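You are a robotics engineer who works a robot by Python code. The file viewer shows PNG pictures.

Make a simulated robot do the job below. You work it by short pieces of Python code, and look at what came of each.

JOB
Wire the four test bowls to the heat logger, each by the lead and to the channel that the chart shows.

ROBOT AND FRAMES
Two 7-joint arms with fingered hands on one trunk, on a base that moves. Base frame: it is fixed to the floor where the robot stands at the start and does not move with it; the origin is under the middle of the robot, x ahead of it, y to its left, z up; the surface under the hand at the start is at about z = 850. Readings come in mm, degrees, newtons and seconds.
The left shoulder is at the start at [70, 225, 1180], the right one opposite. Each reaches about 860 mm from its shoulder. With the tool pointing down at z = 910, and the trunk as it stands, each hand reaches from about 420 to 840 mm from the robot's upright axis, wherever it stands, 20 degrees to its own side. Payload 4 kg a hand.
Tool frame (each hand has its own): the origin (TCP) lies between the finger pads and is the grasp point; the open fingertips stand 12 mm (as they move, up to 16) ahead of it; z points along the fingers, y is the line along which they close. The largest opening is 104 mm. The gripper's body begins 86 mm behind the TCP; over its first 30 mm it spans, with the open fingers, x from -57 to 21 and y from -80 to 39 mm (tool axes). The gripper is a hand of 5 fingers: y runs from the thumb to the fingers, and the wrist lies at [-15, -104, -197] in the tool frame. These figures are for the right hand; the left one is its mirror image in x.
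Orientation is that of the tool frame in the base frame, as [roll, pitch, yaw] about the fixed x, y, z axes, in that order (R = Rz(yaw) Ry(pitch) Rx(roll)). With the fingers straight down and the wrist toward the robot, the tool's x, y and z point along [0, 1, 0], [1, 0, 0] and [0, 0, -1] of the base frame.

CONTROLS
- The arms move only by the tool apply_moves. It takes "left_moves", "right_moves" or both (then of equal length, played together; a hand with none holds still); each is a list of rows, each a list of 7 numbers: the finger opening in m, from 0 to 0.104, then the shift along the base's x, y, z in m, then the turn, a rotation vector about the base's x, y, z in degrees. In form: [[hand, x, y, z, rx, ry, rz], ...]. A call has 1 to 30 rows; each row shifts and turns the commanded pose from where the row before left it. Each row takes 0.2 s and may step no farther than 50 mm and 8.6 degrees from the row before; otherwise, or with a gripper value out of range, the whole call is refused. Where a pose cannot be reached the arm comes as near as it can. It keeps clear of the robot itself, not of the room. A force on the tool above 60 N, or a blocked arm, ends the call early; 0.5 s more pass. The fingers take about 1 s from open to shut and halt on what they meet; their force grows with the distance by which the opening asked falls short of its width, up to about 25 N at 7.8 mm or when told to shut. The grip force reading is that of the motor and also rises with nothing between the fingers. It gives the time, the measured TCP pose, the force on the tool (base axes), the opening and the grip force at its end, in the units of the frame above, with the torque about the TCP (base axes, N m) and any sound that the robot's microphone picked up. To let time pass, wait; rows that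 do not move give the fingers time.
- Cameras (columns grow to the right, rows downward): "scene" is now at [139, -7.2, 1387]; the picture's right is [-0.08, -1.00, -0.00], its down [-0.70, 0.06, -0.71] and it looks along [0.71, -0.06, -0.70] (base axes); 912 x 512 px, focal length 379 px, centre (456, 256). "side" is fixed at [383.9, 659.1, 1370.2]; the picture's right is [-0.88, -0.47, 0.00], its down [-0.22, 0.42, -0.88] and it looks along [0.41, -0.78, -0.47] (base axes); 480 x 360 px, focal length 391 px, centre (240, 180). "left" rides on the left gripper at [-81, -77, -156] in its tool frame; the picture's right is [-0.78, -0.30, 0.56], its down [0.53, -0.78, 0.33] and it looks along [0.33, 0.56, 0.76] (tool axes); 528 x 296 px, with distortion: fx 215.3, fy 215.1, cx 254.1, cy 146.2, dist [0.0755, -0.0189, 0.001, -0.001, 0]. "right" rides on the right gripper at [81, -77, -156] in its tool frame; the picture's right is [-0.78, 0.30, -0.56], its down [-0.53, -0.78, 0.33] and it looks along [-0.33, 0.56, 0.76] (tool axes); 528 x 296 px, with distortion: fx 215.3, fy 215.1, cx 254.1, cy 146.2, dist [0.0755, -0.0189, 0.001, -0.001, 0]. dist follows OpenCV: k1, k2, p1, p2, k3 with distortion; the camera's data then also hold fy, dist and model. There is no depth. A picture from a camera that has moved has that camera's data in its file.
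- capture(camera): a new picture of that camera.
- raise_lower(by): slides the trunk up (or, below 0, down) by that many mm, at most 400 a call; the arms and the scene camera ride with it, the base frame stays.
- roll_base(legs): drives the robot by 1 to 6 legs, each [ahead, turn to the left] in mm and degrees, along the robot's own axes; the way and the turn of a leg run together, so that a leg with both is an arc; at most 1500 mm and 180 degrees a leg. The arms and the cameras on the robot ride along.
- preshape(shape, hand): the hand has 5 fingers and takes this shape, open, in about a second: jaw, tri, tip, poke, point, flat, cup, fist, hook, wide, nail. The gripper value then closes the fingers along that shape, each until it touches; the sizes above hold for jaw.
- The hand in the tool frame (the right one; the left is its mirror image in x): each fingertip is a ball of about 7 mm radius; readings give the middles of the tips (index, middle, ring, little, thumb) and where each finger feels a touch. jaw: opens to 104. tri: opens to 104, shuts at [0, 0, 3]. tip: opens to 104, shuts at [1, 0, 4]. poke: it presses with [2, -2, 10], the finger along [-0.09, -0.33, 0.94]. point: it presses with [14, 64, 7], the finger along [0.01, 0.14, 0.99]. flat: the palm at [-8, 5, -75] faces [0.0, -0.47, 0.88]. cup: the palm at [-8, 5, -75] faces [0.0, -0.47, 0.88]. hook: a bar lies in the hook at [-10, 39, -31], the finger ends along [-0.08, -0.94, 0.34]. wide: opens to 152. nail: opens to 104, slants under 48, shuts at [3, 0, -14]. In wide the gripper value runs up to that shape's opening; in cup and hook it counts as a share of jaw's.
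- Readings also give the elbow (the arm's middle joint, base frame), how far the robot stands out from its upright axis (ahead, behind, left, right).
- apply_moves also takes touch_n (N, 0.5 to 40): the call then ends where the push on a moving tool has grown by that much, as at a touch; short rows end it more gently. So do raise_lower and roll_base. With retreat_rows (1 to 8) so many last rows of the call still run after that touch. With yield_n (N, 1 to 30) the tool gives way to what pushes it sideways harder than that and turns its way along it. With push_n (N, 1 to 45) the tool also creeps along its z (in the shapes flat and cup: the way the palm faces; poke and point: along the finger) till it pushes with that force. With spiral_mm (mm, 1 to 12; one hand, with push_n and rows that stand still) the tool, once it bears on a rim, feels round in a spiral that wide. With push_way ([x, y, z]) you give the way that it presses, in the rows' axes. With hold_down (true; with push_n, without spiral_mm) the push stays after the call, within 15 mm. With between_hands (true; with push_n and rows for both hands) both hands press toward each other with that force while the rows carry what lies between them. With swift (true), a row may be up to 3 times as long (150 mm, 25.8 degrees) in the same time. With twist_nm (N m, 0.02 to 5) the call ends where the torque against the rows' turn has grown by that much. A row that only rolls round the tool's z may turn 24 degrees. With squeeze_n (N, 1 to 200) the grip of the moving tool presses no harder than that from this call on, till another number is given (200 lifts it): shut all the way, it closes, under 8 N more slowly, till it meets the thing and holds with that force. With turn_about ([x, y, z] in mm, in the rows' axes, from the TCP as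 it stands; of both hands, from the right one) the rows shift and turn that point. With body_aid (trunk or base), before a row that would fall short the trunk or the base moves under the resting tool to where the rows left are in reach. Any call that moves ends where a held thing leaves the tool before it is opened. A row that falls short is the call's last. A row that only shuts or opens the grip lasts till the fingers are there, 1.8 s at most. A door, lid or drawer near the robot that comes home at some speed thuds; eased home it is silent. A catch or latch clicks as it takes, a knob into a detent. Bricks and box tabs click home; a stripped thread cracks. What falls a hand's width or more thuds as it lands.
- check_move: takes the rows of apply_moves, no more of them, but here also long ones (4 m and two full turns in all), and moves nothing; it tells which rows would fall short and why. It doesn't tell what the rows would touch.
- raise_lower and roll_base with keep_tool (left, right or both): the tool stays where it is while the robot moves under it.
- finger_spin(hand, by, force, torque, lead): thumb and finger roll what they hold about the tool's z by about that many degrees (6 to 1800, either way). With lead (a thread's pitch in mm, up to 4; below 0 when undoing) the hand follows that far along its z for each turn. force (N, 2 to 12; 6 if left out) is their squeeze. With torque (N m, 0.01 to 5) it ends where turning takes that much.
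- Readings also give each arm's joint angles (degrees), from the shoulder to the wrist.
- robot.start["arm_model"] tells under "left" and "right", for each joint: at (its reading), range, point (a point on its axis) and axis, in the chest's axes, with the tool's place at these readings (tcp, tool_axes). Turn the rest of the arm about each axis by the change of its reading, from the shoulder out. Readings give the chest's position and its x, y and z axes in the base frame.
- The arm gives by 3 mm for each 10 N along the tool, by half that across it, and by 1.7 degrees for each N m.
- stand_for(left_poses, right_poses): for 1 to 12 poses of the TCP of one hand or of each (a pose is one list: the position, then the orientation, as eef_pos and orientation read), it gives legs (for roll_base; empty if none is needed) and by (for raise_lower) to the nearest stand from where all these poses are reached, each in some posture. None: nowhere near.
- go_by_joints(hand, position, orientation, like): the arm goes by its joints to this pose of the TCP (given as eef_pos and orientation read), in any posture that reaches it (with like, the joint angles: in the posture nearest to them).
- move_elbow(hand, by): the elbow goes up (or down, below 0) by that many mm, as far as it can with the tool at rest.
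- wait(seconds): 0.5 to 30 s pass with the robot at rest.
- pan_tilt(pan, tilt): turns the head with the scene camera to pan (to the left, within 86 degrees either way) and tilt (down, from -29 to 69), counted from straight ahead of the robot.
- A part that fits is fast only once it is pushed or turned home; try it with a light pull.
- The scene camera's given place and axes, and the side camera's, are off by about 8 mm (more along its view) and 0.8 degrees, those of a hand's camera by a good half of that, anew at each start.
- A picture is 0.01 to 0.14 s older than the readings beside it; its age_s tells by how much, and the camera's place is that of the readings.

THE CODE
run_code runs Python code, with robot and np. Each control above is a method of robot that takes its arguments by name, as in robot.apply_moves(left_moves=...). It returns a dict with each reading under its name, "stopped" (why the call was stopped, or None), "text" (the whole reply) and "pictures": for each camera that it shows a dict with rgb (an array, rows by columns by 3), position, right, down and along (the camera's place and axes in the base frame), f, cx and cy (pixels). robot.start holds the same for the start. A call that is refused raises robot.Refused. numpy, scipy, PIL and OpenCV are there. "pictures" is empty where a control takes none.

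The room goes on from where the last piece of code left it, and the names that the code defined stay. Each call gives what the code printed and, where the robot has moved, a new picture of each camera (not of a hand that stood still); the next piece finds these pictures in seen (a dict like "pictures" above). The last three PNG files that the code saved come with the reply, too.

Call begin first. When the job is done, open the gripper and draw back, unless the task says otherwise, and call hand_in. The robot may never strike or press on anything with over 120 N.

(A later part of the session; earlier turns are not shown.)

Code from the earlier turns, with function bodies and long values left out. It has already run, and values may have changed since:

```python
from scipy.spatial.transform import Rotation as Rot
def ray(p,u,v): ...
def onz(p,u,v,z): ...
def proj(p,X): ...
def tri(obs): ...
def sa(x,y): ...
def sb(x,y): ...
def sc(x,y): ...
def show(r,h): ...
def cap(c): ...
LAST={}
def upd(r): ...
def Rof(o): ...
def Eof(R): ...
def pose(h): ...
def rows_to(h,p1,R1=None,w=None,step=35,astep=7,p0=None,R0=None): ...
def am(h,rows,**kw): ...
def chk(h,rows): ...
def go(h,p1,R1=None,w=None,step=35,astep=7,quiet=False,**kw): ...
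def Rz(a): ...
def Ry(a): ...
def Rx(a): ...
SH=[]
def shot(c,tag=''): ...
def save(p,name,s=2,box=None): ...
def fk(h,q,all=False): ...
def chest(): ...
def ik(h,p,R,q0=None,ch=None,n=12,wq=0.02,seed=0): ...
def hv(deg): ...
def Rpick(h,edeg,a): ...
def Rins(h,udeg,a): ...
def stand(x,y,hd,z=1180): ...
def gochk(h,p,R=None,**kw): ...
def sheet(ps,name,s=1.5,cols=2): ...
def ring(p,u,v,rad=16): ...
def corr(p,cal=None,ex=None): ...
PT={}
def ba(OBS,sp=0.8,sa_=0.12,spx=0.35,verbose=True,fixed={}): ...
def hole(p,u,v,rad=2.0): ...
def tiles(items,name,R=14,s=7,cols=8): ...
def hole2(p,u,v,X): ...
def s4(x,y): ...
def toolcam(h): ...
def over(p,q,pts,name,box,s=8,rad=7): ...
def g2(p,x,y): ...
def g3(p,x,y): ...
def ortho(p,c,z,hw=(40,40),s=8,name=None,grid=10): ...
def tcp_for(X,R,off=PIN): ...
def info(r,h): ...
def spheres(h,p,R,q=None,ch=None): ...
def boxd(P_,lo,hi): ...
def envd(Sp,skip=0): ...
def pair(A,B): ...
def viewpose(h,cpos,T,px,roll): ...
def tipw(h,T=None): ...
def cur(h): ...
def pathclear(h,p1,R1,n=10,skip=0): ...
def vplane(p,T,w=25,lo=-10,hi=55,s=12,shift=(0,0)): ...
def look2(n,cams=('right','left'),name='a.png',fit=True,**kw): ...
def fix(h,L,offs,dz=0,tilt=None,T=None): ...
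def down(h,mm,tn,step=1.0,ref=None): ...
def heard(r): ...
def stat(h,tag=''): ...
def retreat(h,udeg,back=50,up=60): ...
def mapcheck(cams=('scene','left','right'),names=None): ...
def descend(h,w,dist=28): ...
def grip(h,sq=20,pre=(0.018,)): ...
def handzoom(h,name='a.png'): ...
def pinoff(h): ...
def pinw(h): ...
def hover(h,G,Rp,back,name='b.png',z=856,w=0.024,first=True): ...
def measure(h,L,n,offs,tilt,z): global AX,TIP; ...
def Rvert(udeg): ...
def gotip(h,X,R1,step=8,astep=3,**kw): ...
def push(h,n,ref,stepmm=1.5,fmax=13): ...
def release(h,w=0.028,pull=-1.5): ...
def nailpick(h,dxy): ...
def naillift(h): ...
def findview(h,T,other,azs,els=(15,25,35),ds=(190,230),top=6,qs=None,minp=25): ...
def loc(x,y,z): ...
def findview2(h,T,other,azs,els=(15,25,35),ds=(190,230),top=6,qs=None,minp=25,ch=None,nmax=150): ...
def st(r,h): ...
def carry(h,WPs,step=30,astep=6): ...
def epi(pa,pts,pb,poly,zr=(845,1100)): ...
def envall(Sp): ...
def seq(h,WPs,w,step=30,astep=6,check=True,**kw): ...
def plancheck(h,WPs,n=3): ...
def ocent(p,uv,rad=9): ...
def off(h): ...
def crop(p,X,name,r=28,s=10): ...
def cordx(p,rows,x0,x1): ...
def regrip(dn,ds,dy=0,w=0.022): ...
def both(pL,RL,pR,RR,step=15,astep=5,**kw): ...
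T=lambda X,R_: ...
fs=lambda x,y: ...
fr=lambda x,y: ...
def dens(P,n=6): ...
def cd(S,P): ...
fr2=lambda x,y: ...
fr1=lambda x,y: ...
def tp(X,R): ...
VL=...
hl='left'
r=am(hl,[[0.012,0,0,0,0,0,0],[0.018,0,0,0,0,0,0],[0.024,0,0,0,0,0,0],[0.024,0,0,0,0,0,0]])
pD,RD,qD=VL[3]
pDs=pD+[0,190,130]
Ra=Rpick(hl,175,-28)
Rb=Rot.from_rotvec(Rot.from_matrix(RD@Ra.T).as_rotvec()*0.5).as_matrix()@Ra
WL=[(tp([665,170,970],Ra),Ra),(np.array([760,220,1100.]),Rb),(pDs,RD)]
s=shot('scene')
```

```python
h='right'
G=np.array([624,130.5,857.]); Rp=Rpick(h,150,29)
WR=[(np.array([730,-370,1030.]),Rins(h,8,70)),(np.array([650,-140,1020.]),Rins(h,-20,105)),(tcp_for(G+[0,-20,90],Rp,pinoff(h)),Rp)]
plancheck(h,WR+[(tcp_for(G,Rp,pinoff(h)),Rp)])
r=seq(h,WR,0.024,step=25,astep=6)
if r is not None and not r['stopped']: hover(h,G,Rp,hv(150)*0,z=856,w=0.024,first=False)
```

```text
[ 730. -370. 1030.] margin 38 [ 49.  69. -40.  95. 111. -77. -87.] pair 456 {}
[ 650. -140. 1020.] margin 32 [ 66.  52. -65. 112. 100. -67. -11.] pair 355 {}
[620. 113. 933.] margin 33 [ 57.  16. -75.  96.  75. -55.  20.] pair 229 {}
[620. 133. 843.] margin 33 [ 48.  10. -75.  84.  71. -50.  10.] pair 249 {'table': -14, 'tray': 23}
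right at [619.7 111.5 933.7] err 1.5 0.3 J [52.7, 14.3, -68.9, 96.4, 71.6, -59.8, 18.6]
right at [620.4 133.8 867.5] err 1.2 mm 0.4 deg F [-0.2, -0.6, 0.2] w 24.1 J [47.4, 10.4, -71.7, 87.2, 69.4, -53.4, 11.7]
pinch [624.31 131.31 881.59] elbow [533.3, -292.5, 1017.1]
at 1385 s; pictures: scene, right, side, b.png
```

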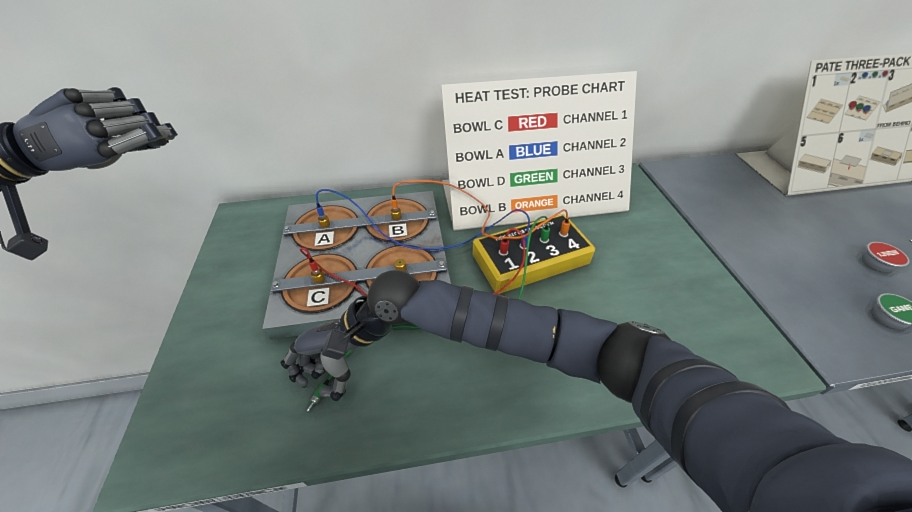

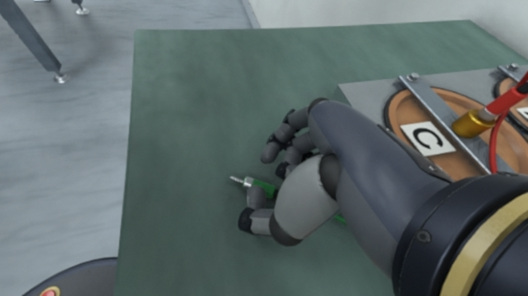

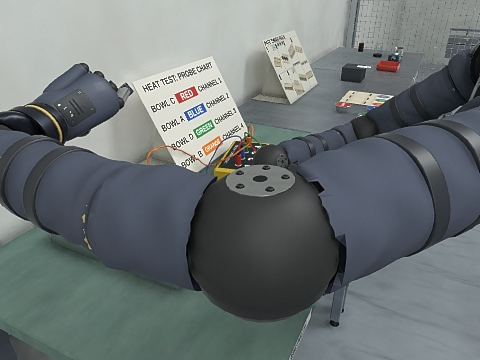

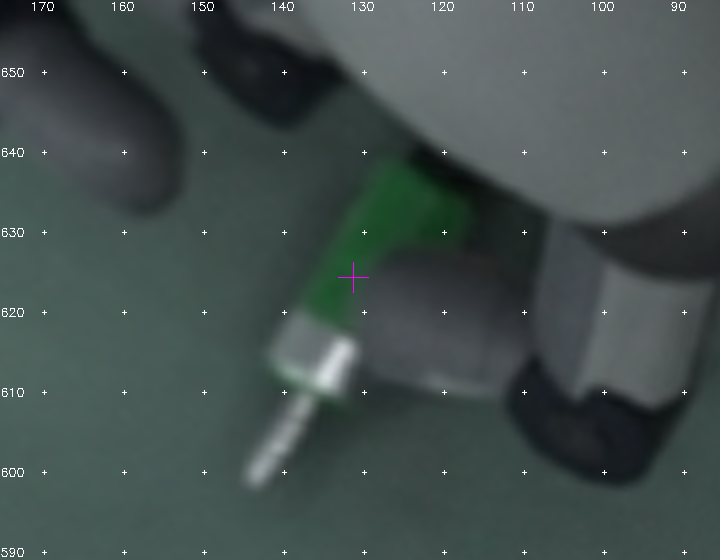

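```python
nailpick(h,(2.4,-1.4))
t=LAST.get(h+'_touch')
if t and t[0] and t[4] and -14.8<(t[0][2]+t[4][2])/2<-9: naillift(h); print(LAST[h+'_gripper_width'])
```

```text
STOP stopped in row 13 (right hand): the force on the tool changed by as much as was asked; the commanded pose now lies on the row's line, as far along as the tool got
[627.72 129.82 858.49] [None, None, None, None, [-1.9, -21.3, -8.9]] [-0.7, 1.4, 0.7]
[627.52 129.92 858.19] 6.4 5.3 [[3.6, 4.2, -13.6], None, None, None, [0.7, -9.1, -13.7]] [-0.1, -0.7, 3.1]
10.1 [[3.8, 3.9, -12.4], None, None, None, [0.6, -7.9, -13.2]] [-1.4, 0.0, 3.3]
5.0 [[2.8, 3.2, -13.1], None, None, None, [1.2, -7.6, -13.3]] [0.3, 0.9, 0.0]
9.3 [[2.9, 4.3, -13.5], None, None, None, [2.2, -8.7, -13.1]] [-0.4, 0.1, -0.8]
9.0 [[2.6, 4.1, -12.3], None, None, None, [1.7, -8.5, -12.8]] [0.0, -0.7, 0.6]
5.3
at 1395 s; pictures: scene, right, side, b.png, a.png
```

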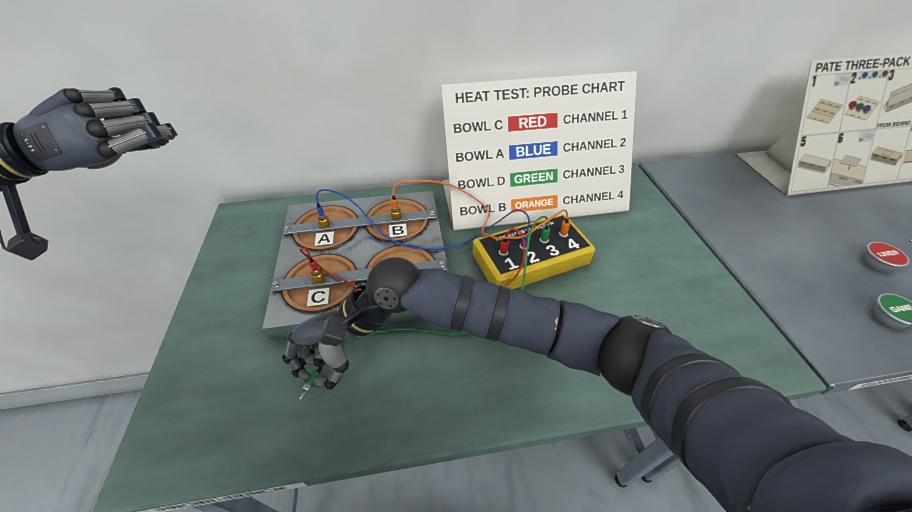

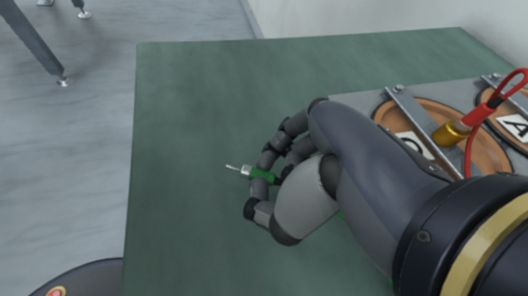

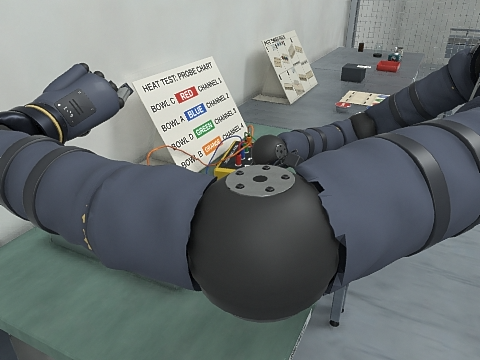

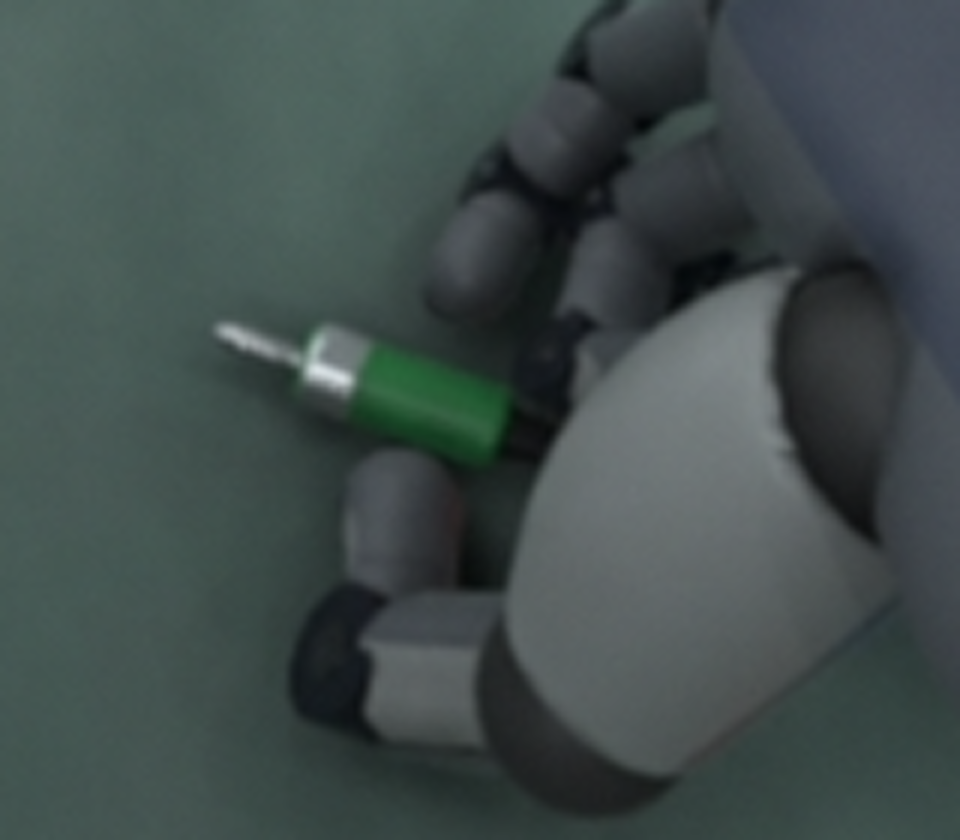

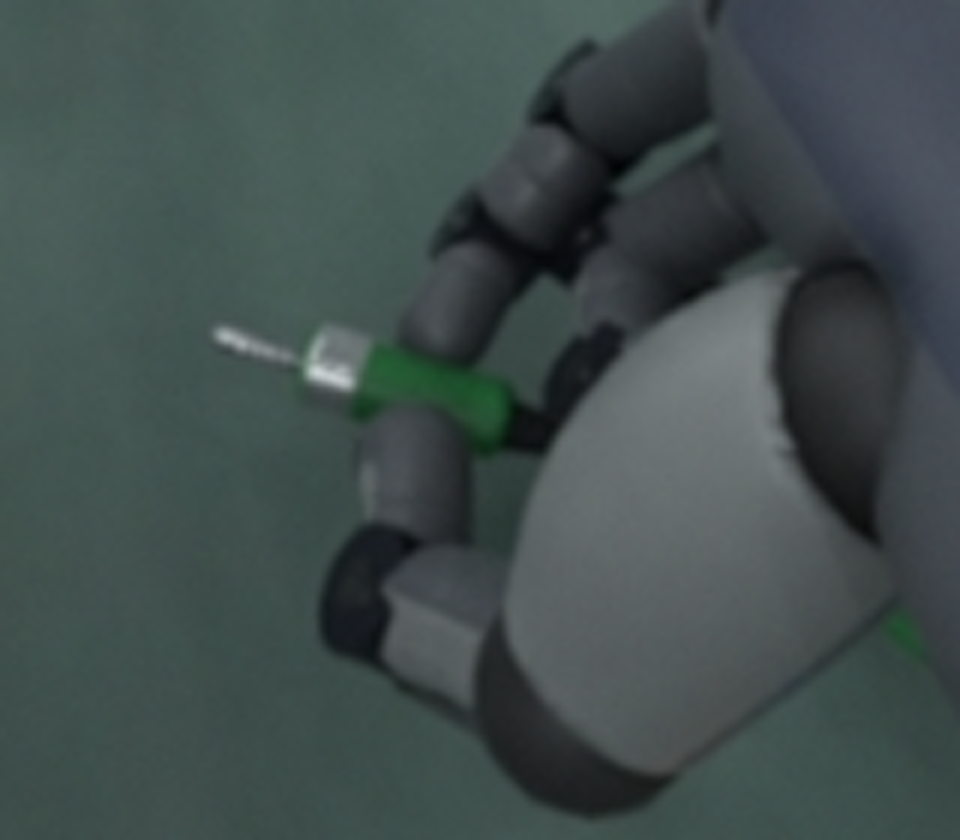

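```python
AX=np.array([np.cos(np.radians(29)),0,np.sin(np.radians(29))]); TIP=np.array([2.3,-2.2,-12.7])+31*AX
PT['D']=np.array([831.55,-10.48,912.8])
WP=[(np.array([615,110,915.]),Rins(h,-25,110)),(np.array([670,55,950.]),Rins(h,-12,85)),(np.array([745,10,965.]),Rins(h,0,55)),(np.array([815,-10,958.]),Rins(h,10,33)),(PT['D']+[0,0,16],Rvert(10))]
plancheck(h,[(X-R@TIP,R) for X,R in WP])
ok=carry(h,WP[:3],step=10,astep=3)
s=shot('scene'); save(s,'a.png',3,(170,150,640,420))
```

```text
[642. 100. 907.] margin 36 [ 58.  15. -76.  93.  72. -56.  11.] pair 239 {'table': 30}
[699.  51. 955.] margin 39 [ 68.  20. -78.  99.  66. -60.  -2.] pair 207 {}
[768.  12. 984.] margin 39 [ 62.  26. -71. 105.  48. -56. -24.] pair 206 {}
[828.  -5. 984.] margin 40 [ 50.  28. -62. 100.  44. -38. -55.] pair 223 {}
[843.  -6. 956.] margin 45 [ 47.  27. -62.  95.  42. -31. -60.] pair 247 {'D': 29}
t 1400.6 w 5.3 gf 8.7 [[2.6, 5.0, -13.9], None, None, None, [2.7, -6.8, -12.9]] F [-0.1, -1.0, -0.1] []
tip [744.74   9.6  965.22] J [66.0, 26.8, -75.9, 105.3, 49.0, -53.0, -21.4]
at 1401 s; pictures: scene, right, side, a.png
```

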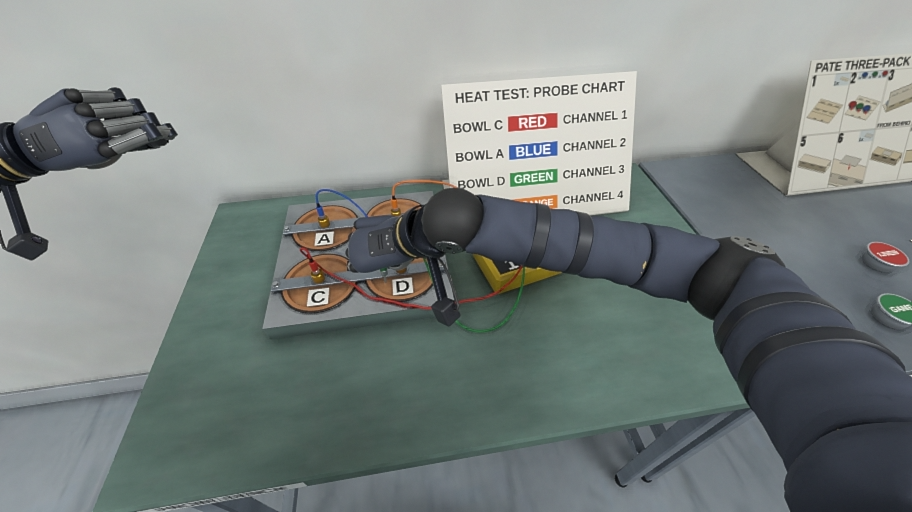

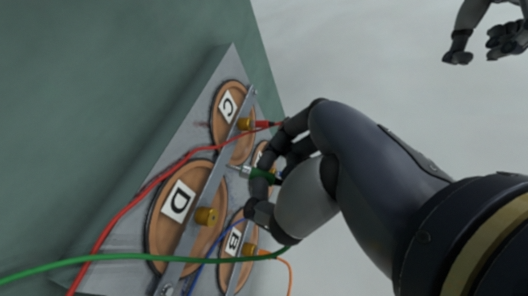

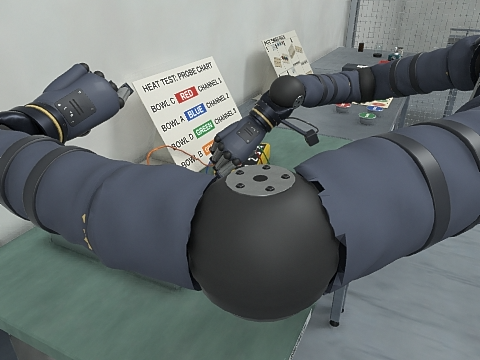

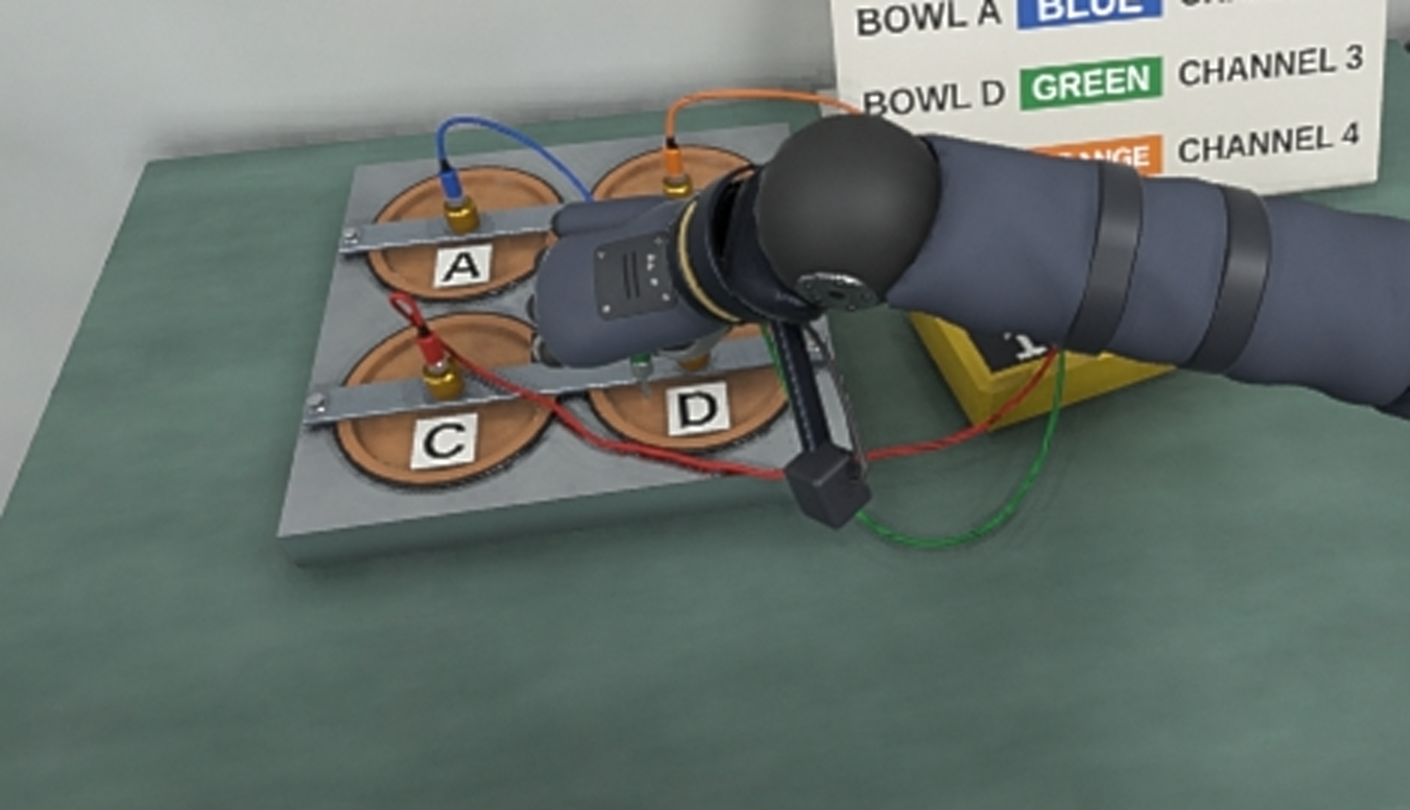

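```python
ok=carry(h,WP[3:],step=8,astep=3)
WV=[(pD+[0,90,60],RD),(pD,RD)]
plancheck('left',WV)
print(envd(spheres('left',pD,RD)))
if ok and pair(spheres('left',pD,RD),cur('right'))>30:
    seq('left',WV,0.02,step=20,astep=6)
    L=look2('D',fit=False)
```

```text
t 1403.6 w 5.3 gf 8.8 [[3.1, 3.3, -12.7], None, None, None, [2.0, -6.6, -12.7]] F [0.5, -0.3, -0.4] []
tip [831.01  -8.38 928.63] J [58.3, 30.4, -77.8, 95.3, 33.4, -23.9, -39.8]
[ 838.  145. 1122.] margin 49 [ 55.  51. -54.  79. -18.  58.  33.] pair 138 {}
[ 838.   55. 1062.] margin 61 [ 48.  40. -52.  80. -27.  49.  31.] pair 39 {}
(49, 'redC')
left at [ 835.4   54.7 1063.8] err 3.1 0.2 J [70.7, 46.8, -88.0, 81.5, 9.7, 45.5, 7.4]
right shift px [0. 0.] right [ 0.6 -0.8  0. ]
left shift px [0. 0.] right [-0.9  -0.43 -0.  ]
at 1407 s; pictures: scene, right, left, side, a.png
```

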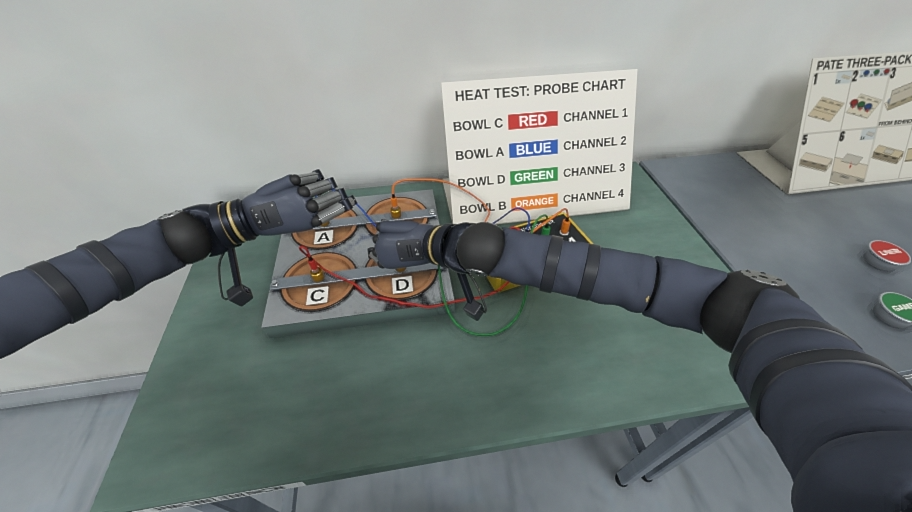

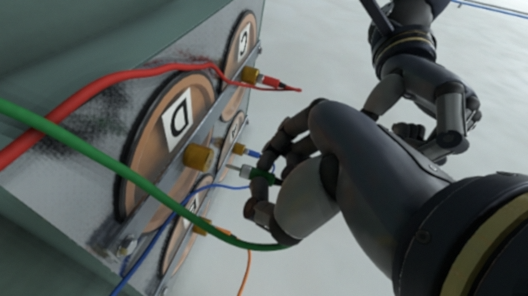

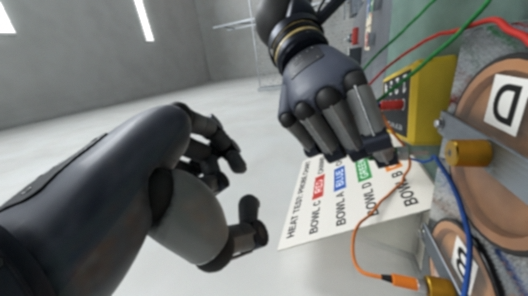

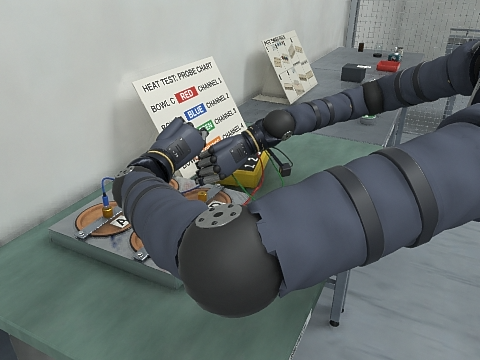

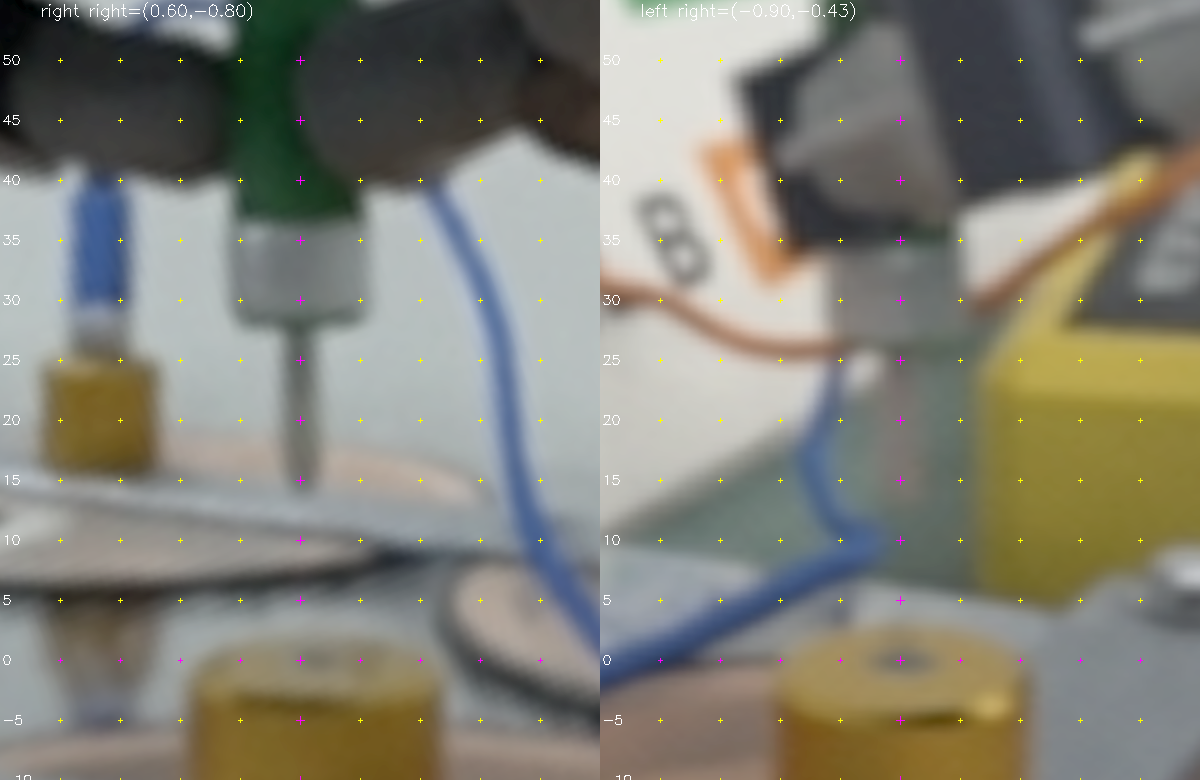

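```python
measure(h,L,'D',{'right':-1.2,'left':0.0},{'right':-0.5,'left':-1.8},13.5)
gotip(h,PT['D']+[0,0,5],Rvert(10),step=3,astep=2)
L=look2('D',fit=False,w=20,lo=-10,hi=42,s=15)
```

```text
TIP [31.48 -3.25  3.62] AX [ 0.89 -0.02  0.46] a 27.39047383730682
tip err [ 3.54 -0.35 -0.71] touch [[2.7, 4.1, -13.0], None, None, None, [1.8, -6.3, -13.0]] gf 9.7 J [55.3, 30.5, -75.8, 95.1, 30.1, -21.8, -39.2]
right shift px [0. 0.] right [ 0.61 -0.79  0.  ]
left shift px [0. 0.] right [-0.9  -0.43 -0.  ]
at 1409 s; pictures: scene, right, side, a.png
```

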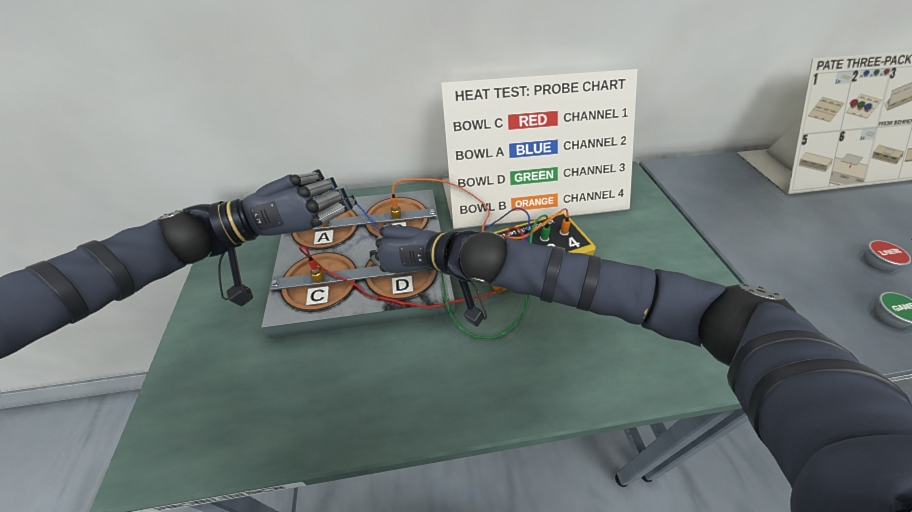

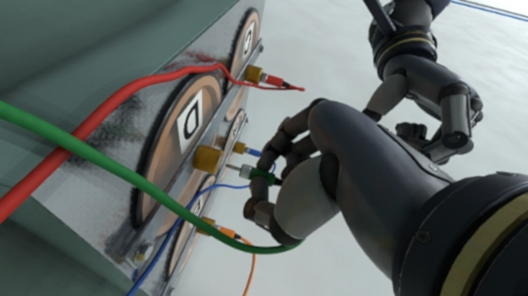

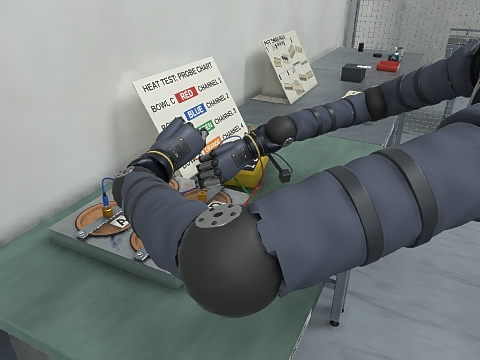

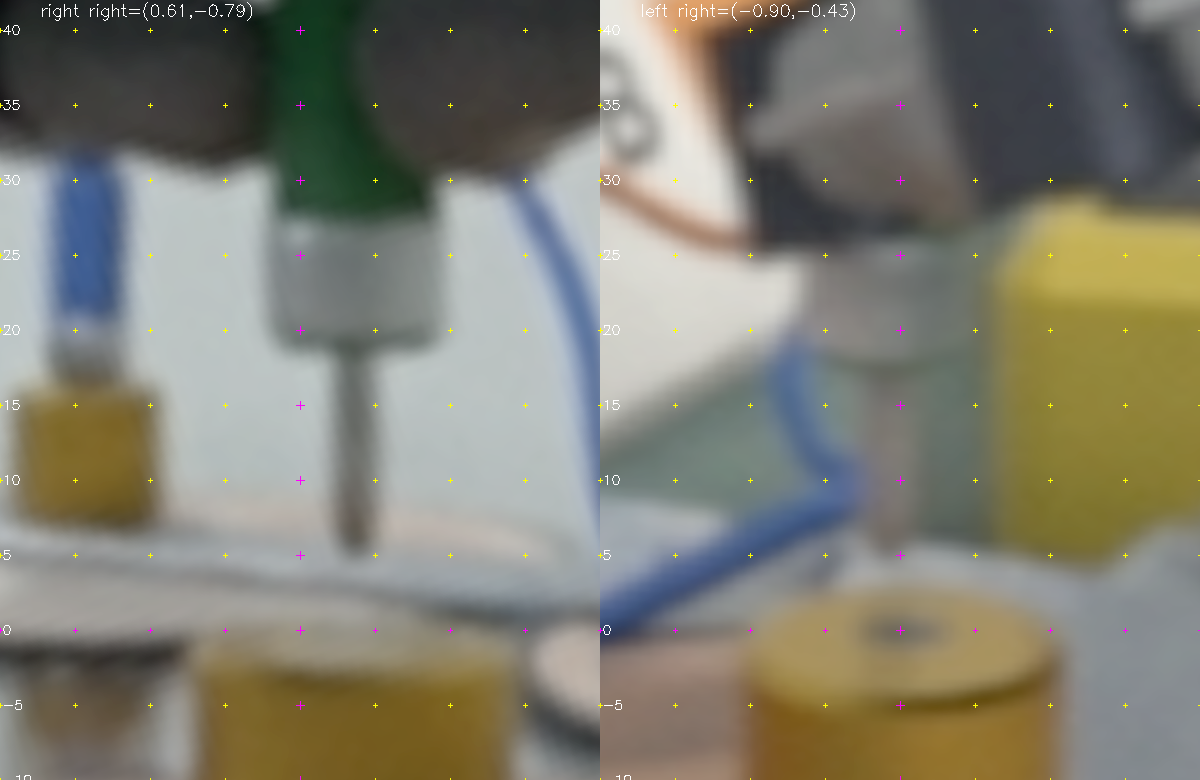

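```python
fix(h,L,{'right':0.0,'left':-0.8},dz=-1.5)
L=look2('D',fit=False,w=20,lo=-10,hi=42,s=15)
```

```text
shift [-0.65 -0.5 ] turn [0, 0, 0]
right shift px [0. 0.] right [ 0.6 -0.8  0. ]
left shift px [0. 0.] right [-0.9  -0.43 -0.  ]
at 1410 s; pictures: scene, side, a.png
```

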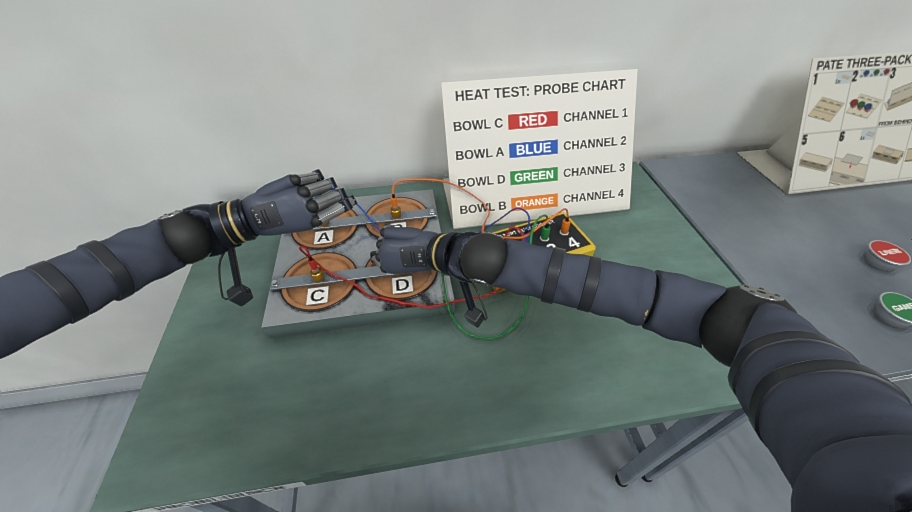

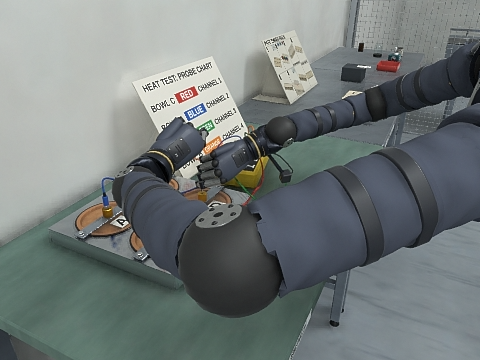

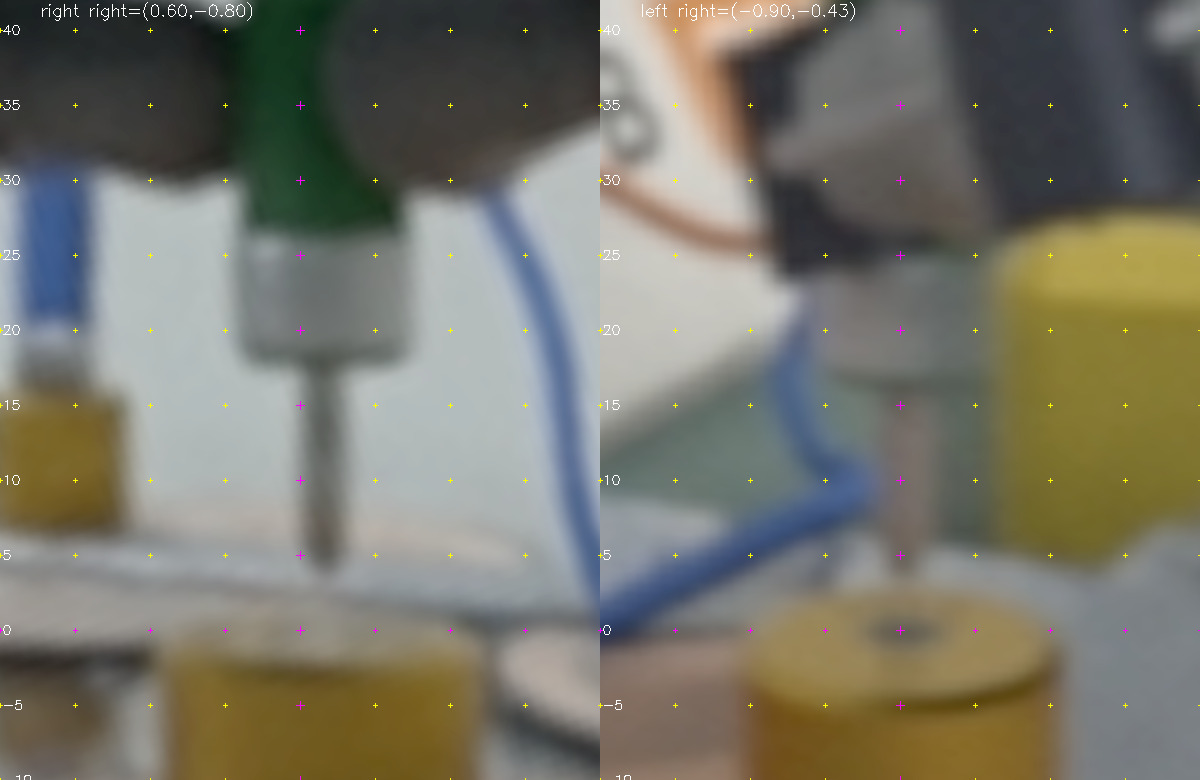

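```python
down(h,13,3.5,ref='D')
L=look2('D',fit=False,w=20,lo=-10,hi=42,s=15)
```

```text
STOP stopped in row 12 (right hand): the force on the tool changed by as much as was asked; the commanded pose now lies on the row's line, as far along as the tool got
tip [ 1.03 -0.85 -6.27] F [-0.16, 0.52, -0.48] M [0.0, 0.0, -0.01] w 3.2 8.9 touch [[2.8, 3.4, -11.4], None, None, None, [1.2, -7.1, -11.8]] []
right shift px [0. 0.] right [ 0.6 -0.8  0. ]
left shift px [0. 0.] right [-0.9  -0.43 -0.  ]
at 1414 s; pictures: scene, right, side, a.png
```

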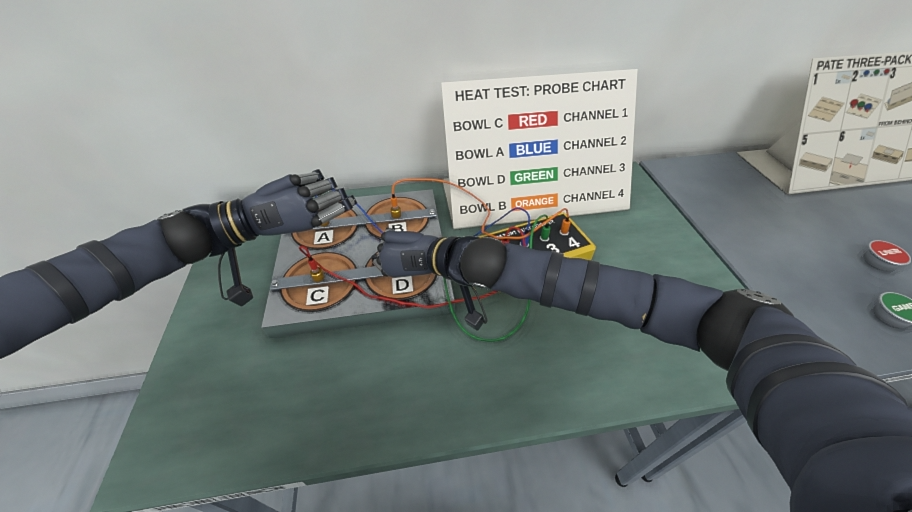

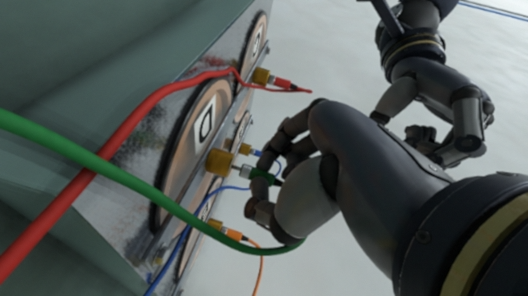

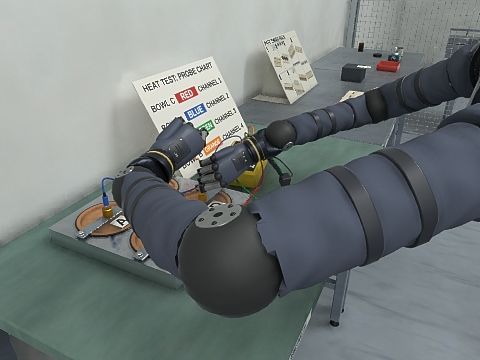

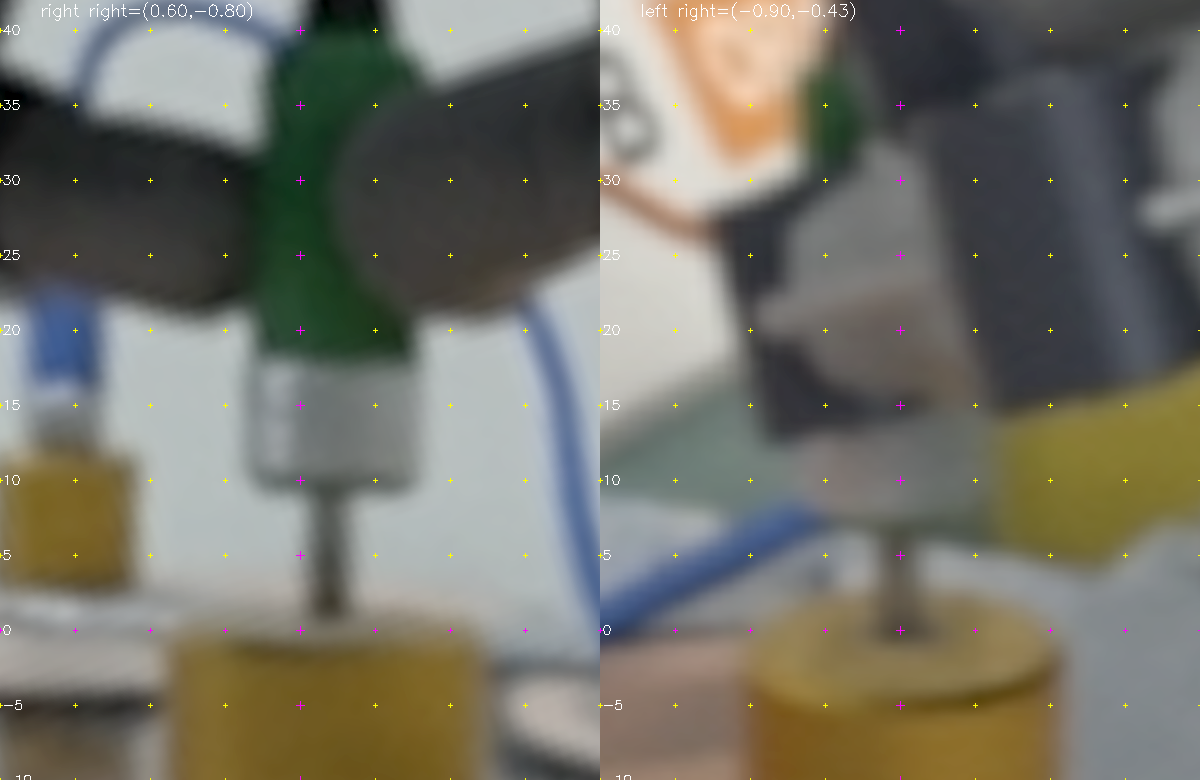

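```python
push(h,14,'D',fmax=13.5)
L=look2('D',fit=False,w=20,lo=-10,hi=42,s=15)
```

```text
tip [-0.6 -0.  -7. ] F [-0.24, 0.21, 1.6] w 3.3 8.8 [[3.3, 4.0, -11.7], [2.1, -6.8, -11.6]] []
tip [ 0.2 -0.9 -8.6] F [-0.25, -0.36, 2.44] w 3.3 20.0 [[3.3, 3.8, -9.7], [3.5, -7.4, -10.0]] []
tip [ 0.6 -0.9 -7.8] F [-0.84, -0.36, 3.68] w 3.0 19.6 [[1.7, 4.3, -9.9], [3.2, -6.6, -9.1]] []
tip [ 0.3 -0.7 -7.5] F [-0.27, -0.35, 5.39] w 3.0 20.1 [[1.6, 3.4, -11.1], [2.7, -7.3, -10.1]] []
tip [ 0.3 -0.6 -7.7] F [-0.14, -0.55, 5.8] w 3.0 20.1 [[1.8, 3.6, -10.0], [2.9, -6.6, -10.2]] []
tip [ -0.7  -1.  -10.3] F [-0.24, -0.6, 7.09] w 3.1 20.4 [[2.7, 3.9, -10.2], [3.7, -6.7, -10.1]] []
tip [ -0.   -0.6 -11.8] F [-0.45, -0.97, 8.34] w 3.9 19.8 [[1.4, 4.3, -10.3], [2.4, -6.9, -10.5]] []
tip [  1.6  -0.7 -12.6] F [-0.24, -0.45, 9.0] w 3.5 20.0 [[2.1, 4.1, -10.8], [1.7, -6.3, -11.0]] []
tip [  0.5  -0.  -12.9] F [-0.58, -0.55, 10.78] w 3.7 20.1 [[2.1, 3.8, -10.2], [1.9, -6.4, -10.8]] []
tip [  1.   -0.3 -15.3] F [-0.05, -1.33, 8.35] w 3.7 19.9 [[2.9, 4.3, -10.5], [2.0, -7.1, -11.8]] ['heard: snap']
right shift px [0. 0.] right [ 0.6 -0.8  0. ]
left shift px [0. 0.] right [-0.9  -0.43 -0.  ]
at 1425 s; pictures: scene, right, side, a.png
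```

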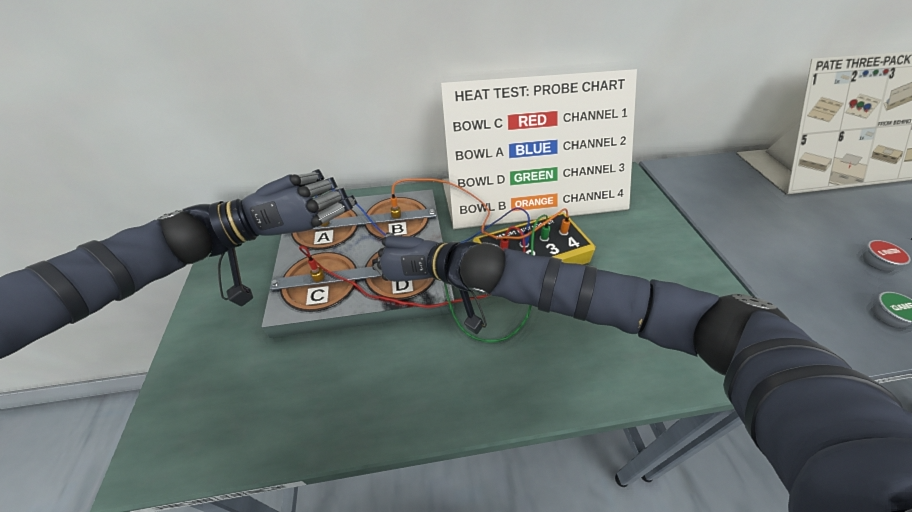

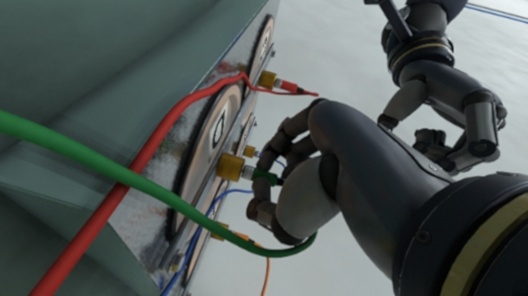

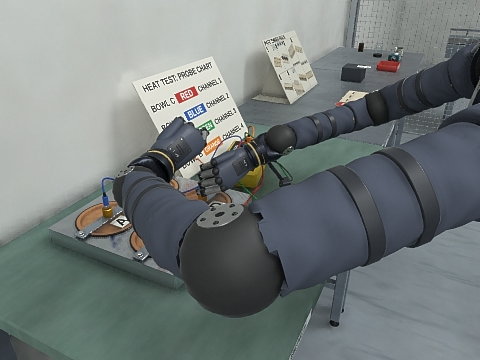

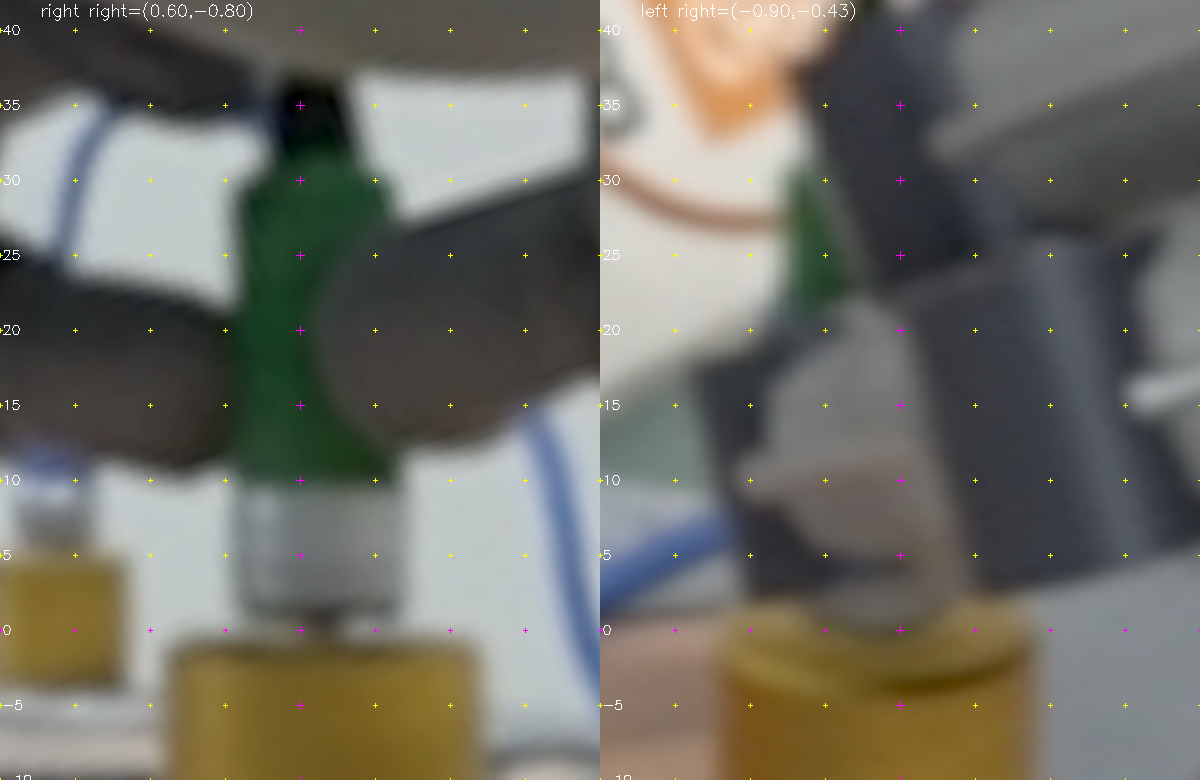

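```python
push(h,3,'D',fmax=11.5)
L=look2('D',fit=False,w=20,lo=-10,hi=42,s=15)
for i in (116,117,256,257,258,74,75):
    print(i,SH[i]['cam'],SH[i]['tag'],SH[i]['last']['time_s'])
```

```text
tip [  1.   -0.6 -15.8] F [-0.59, -2.21, 9.99] w 3.4 20.0 [[1.6, 3.4, -10.0], [2.0, -7.2, -11.1]] []
tip [  1.1  -0.7 -16.1] F [-0.01, -0.96, 12.7] w 4.0 20.2 [[1.7, 4.3, -10.1], [2.5, -7.2, -10.8]] []
right shift px [0. 0.] right [ 0.6 -0.8  0. ]
left shift px [0. 0.] right [-0.9  -0.43 -0.  ]
116 left C 474.4
117 right C 474.4
256 right B 1016.9
257 left B 1016.9
258 right  1028.7
74 left A 271.2
75 right A 271.2
at 1428 s; pictures: scene, side, a.png
```

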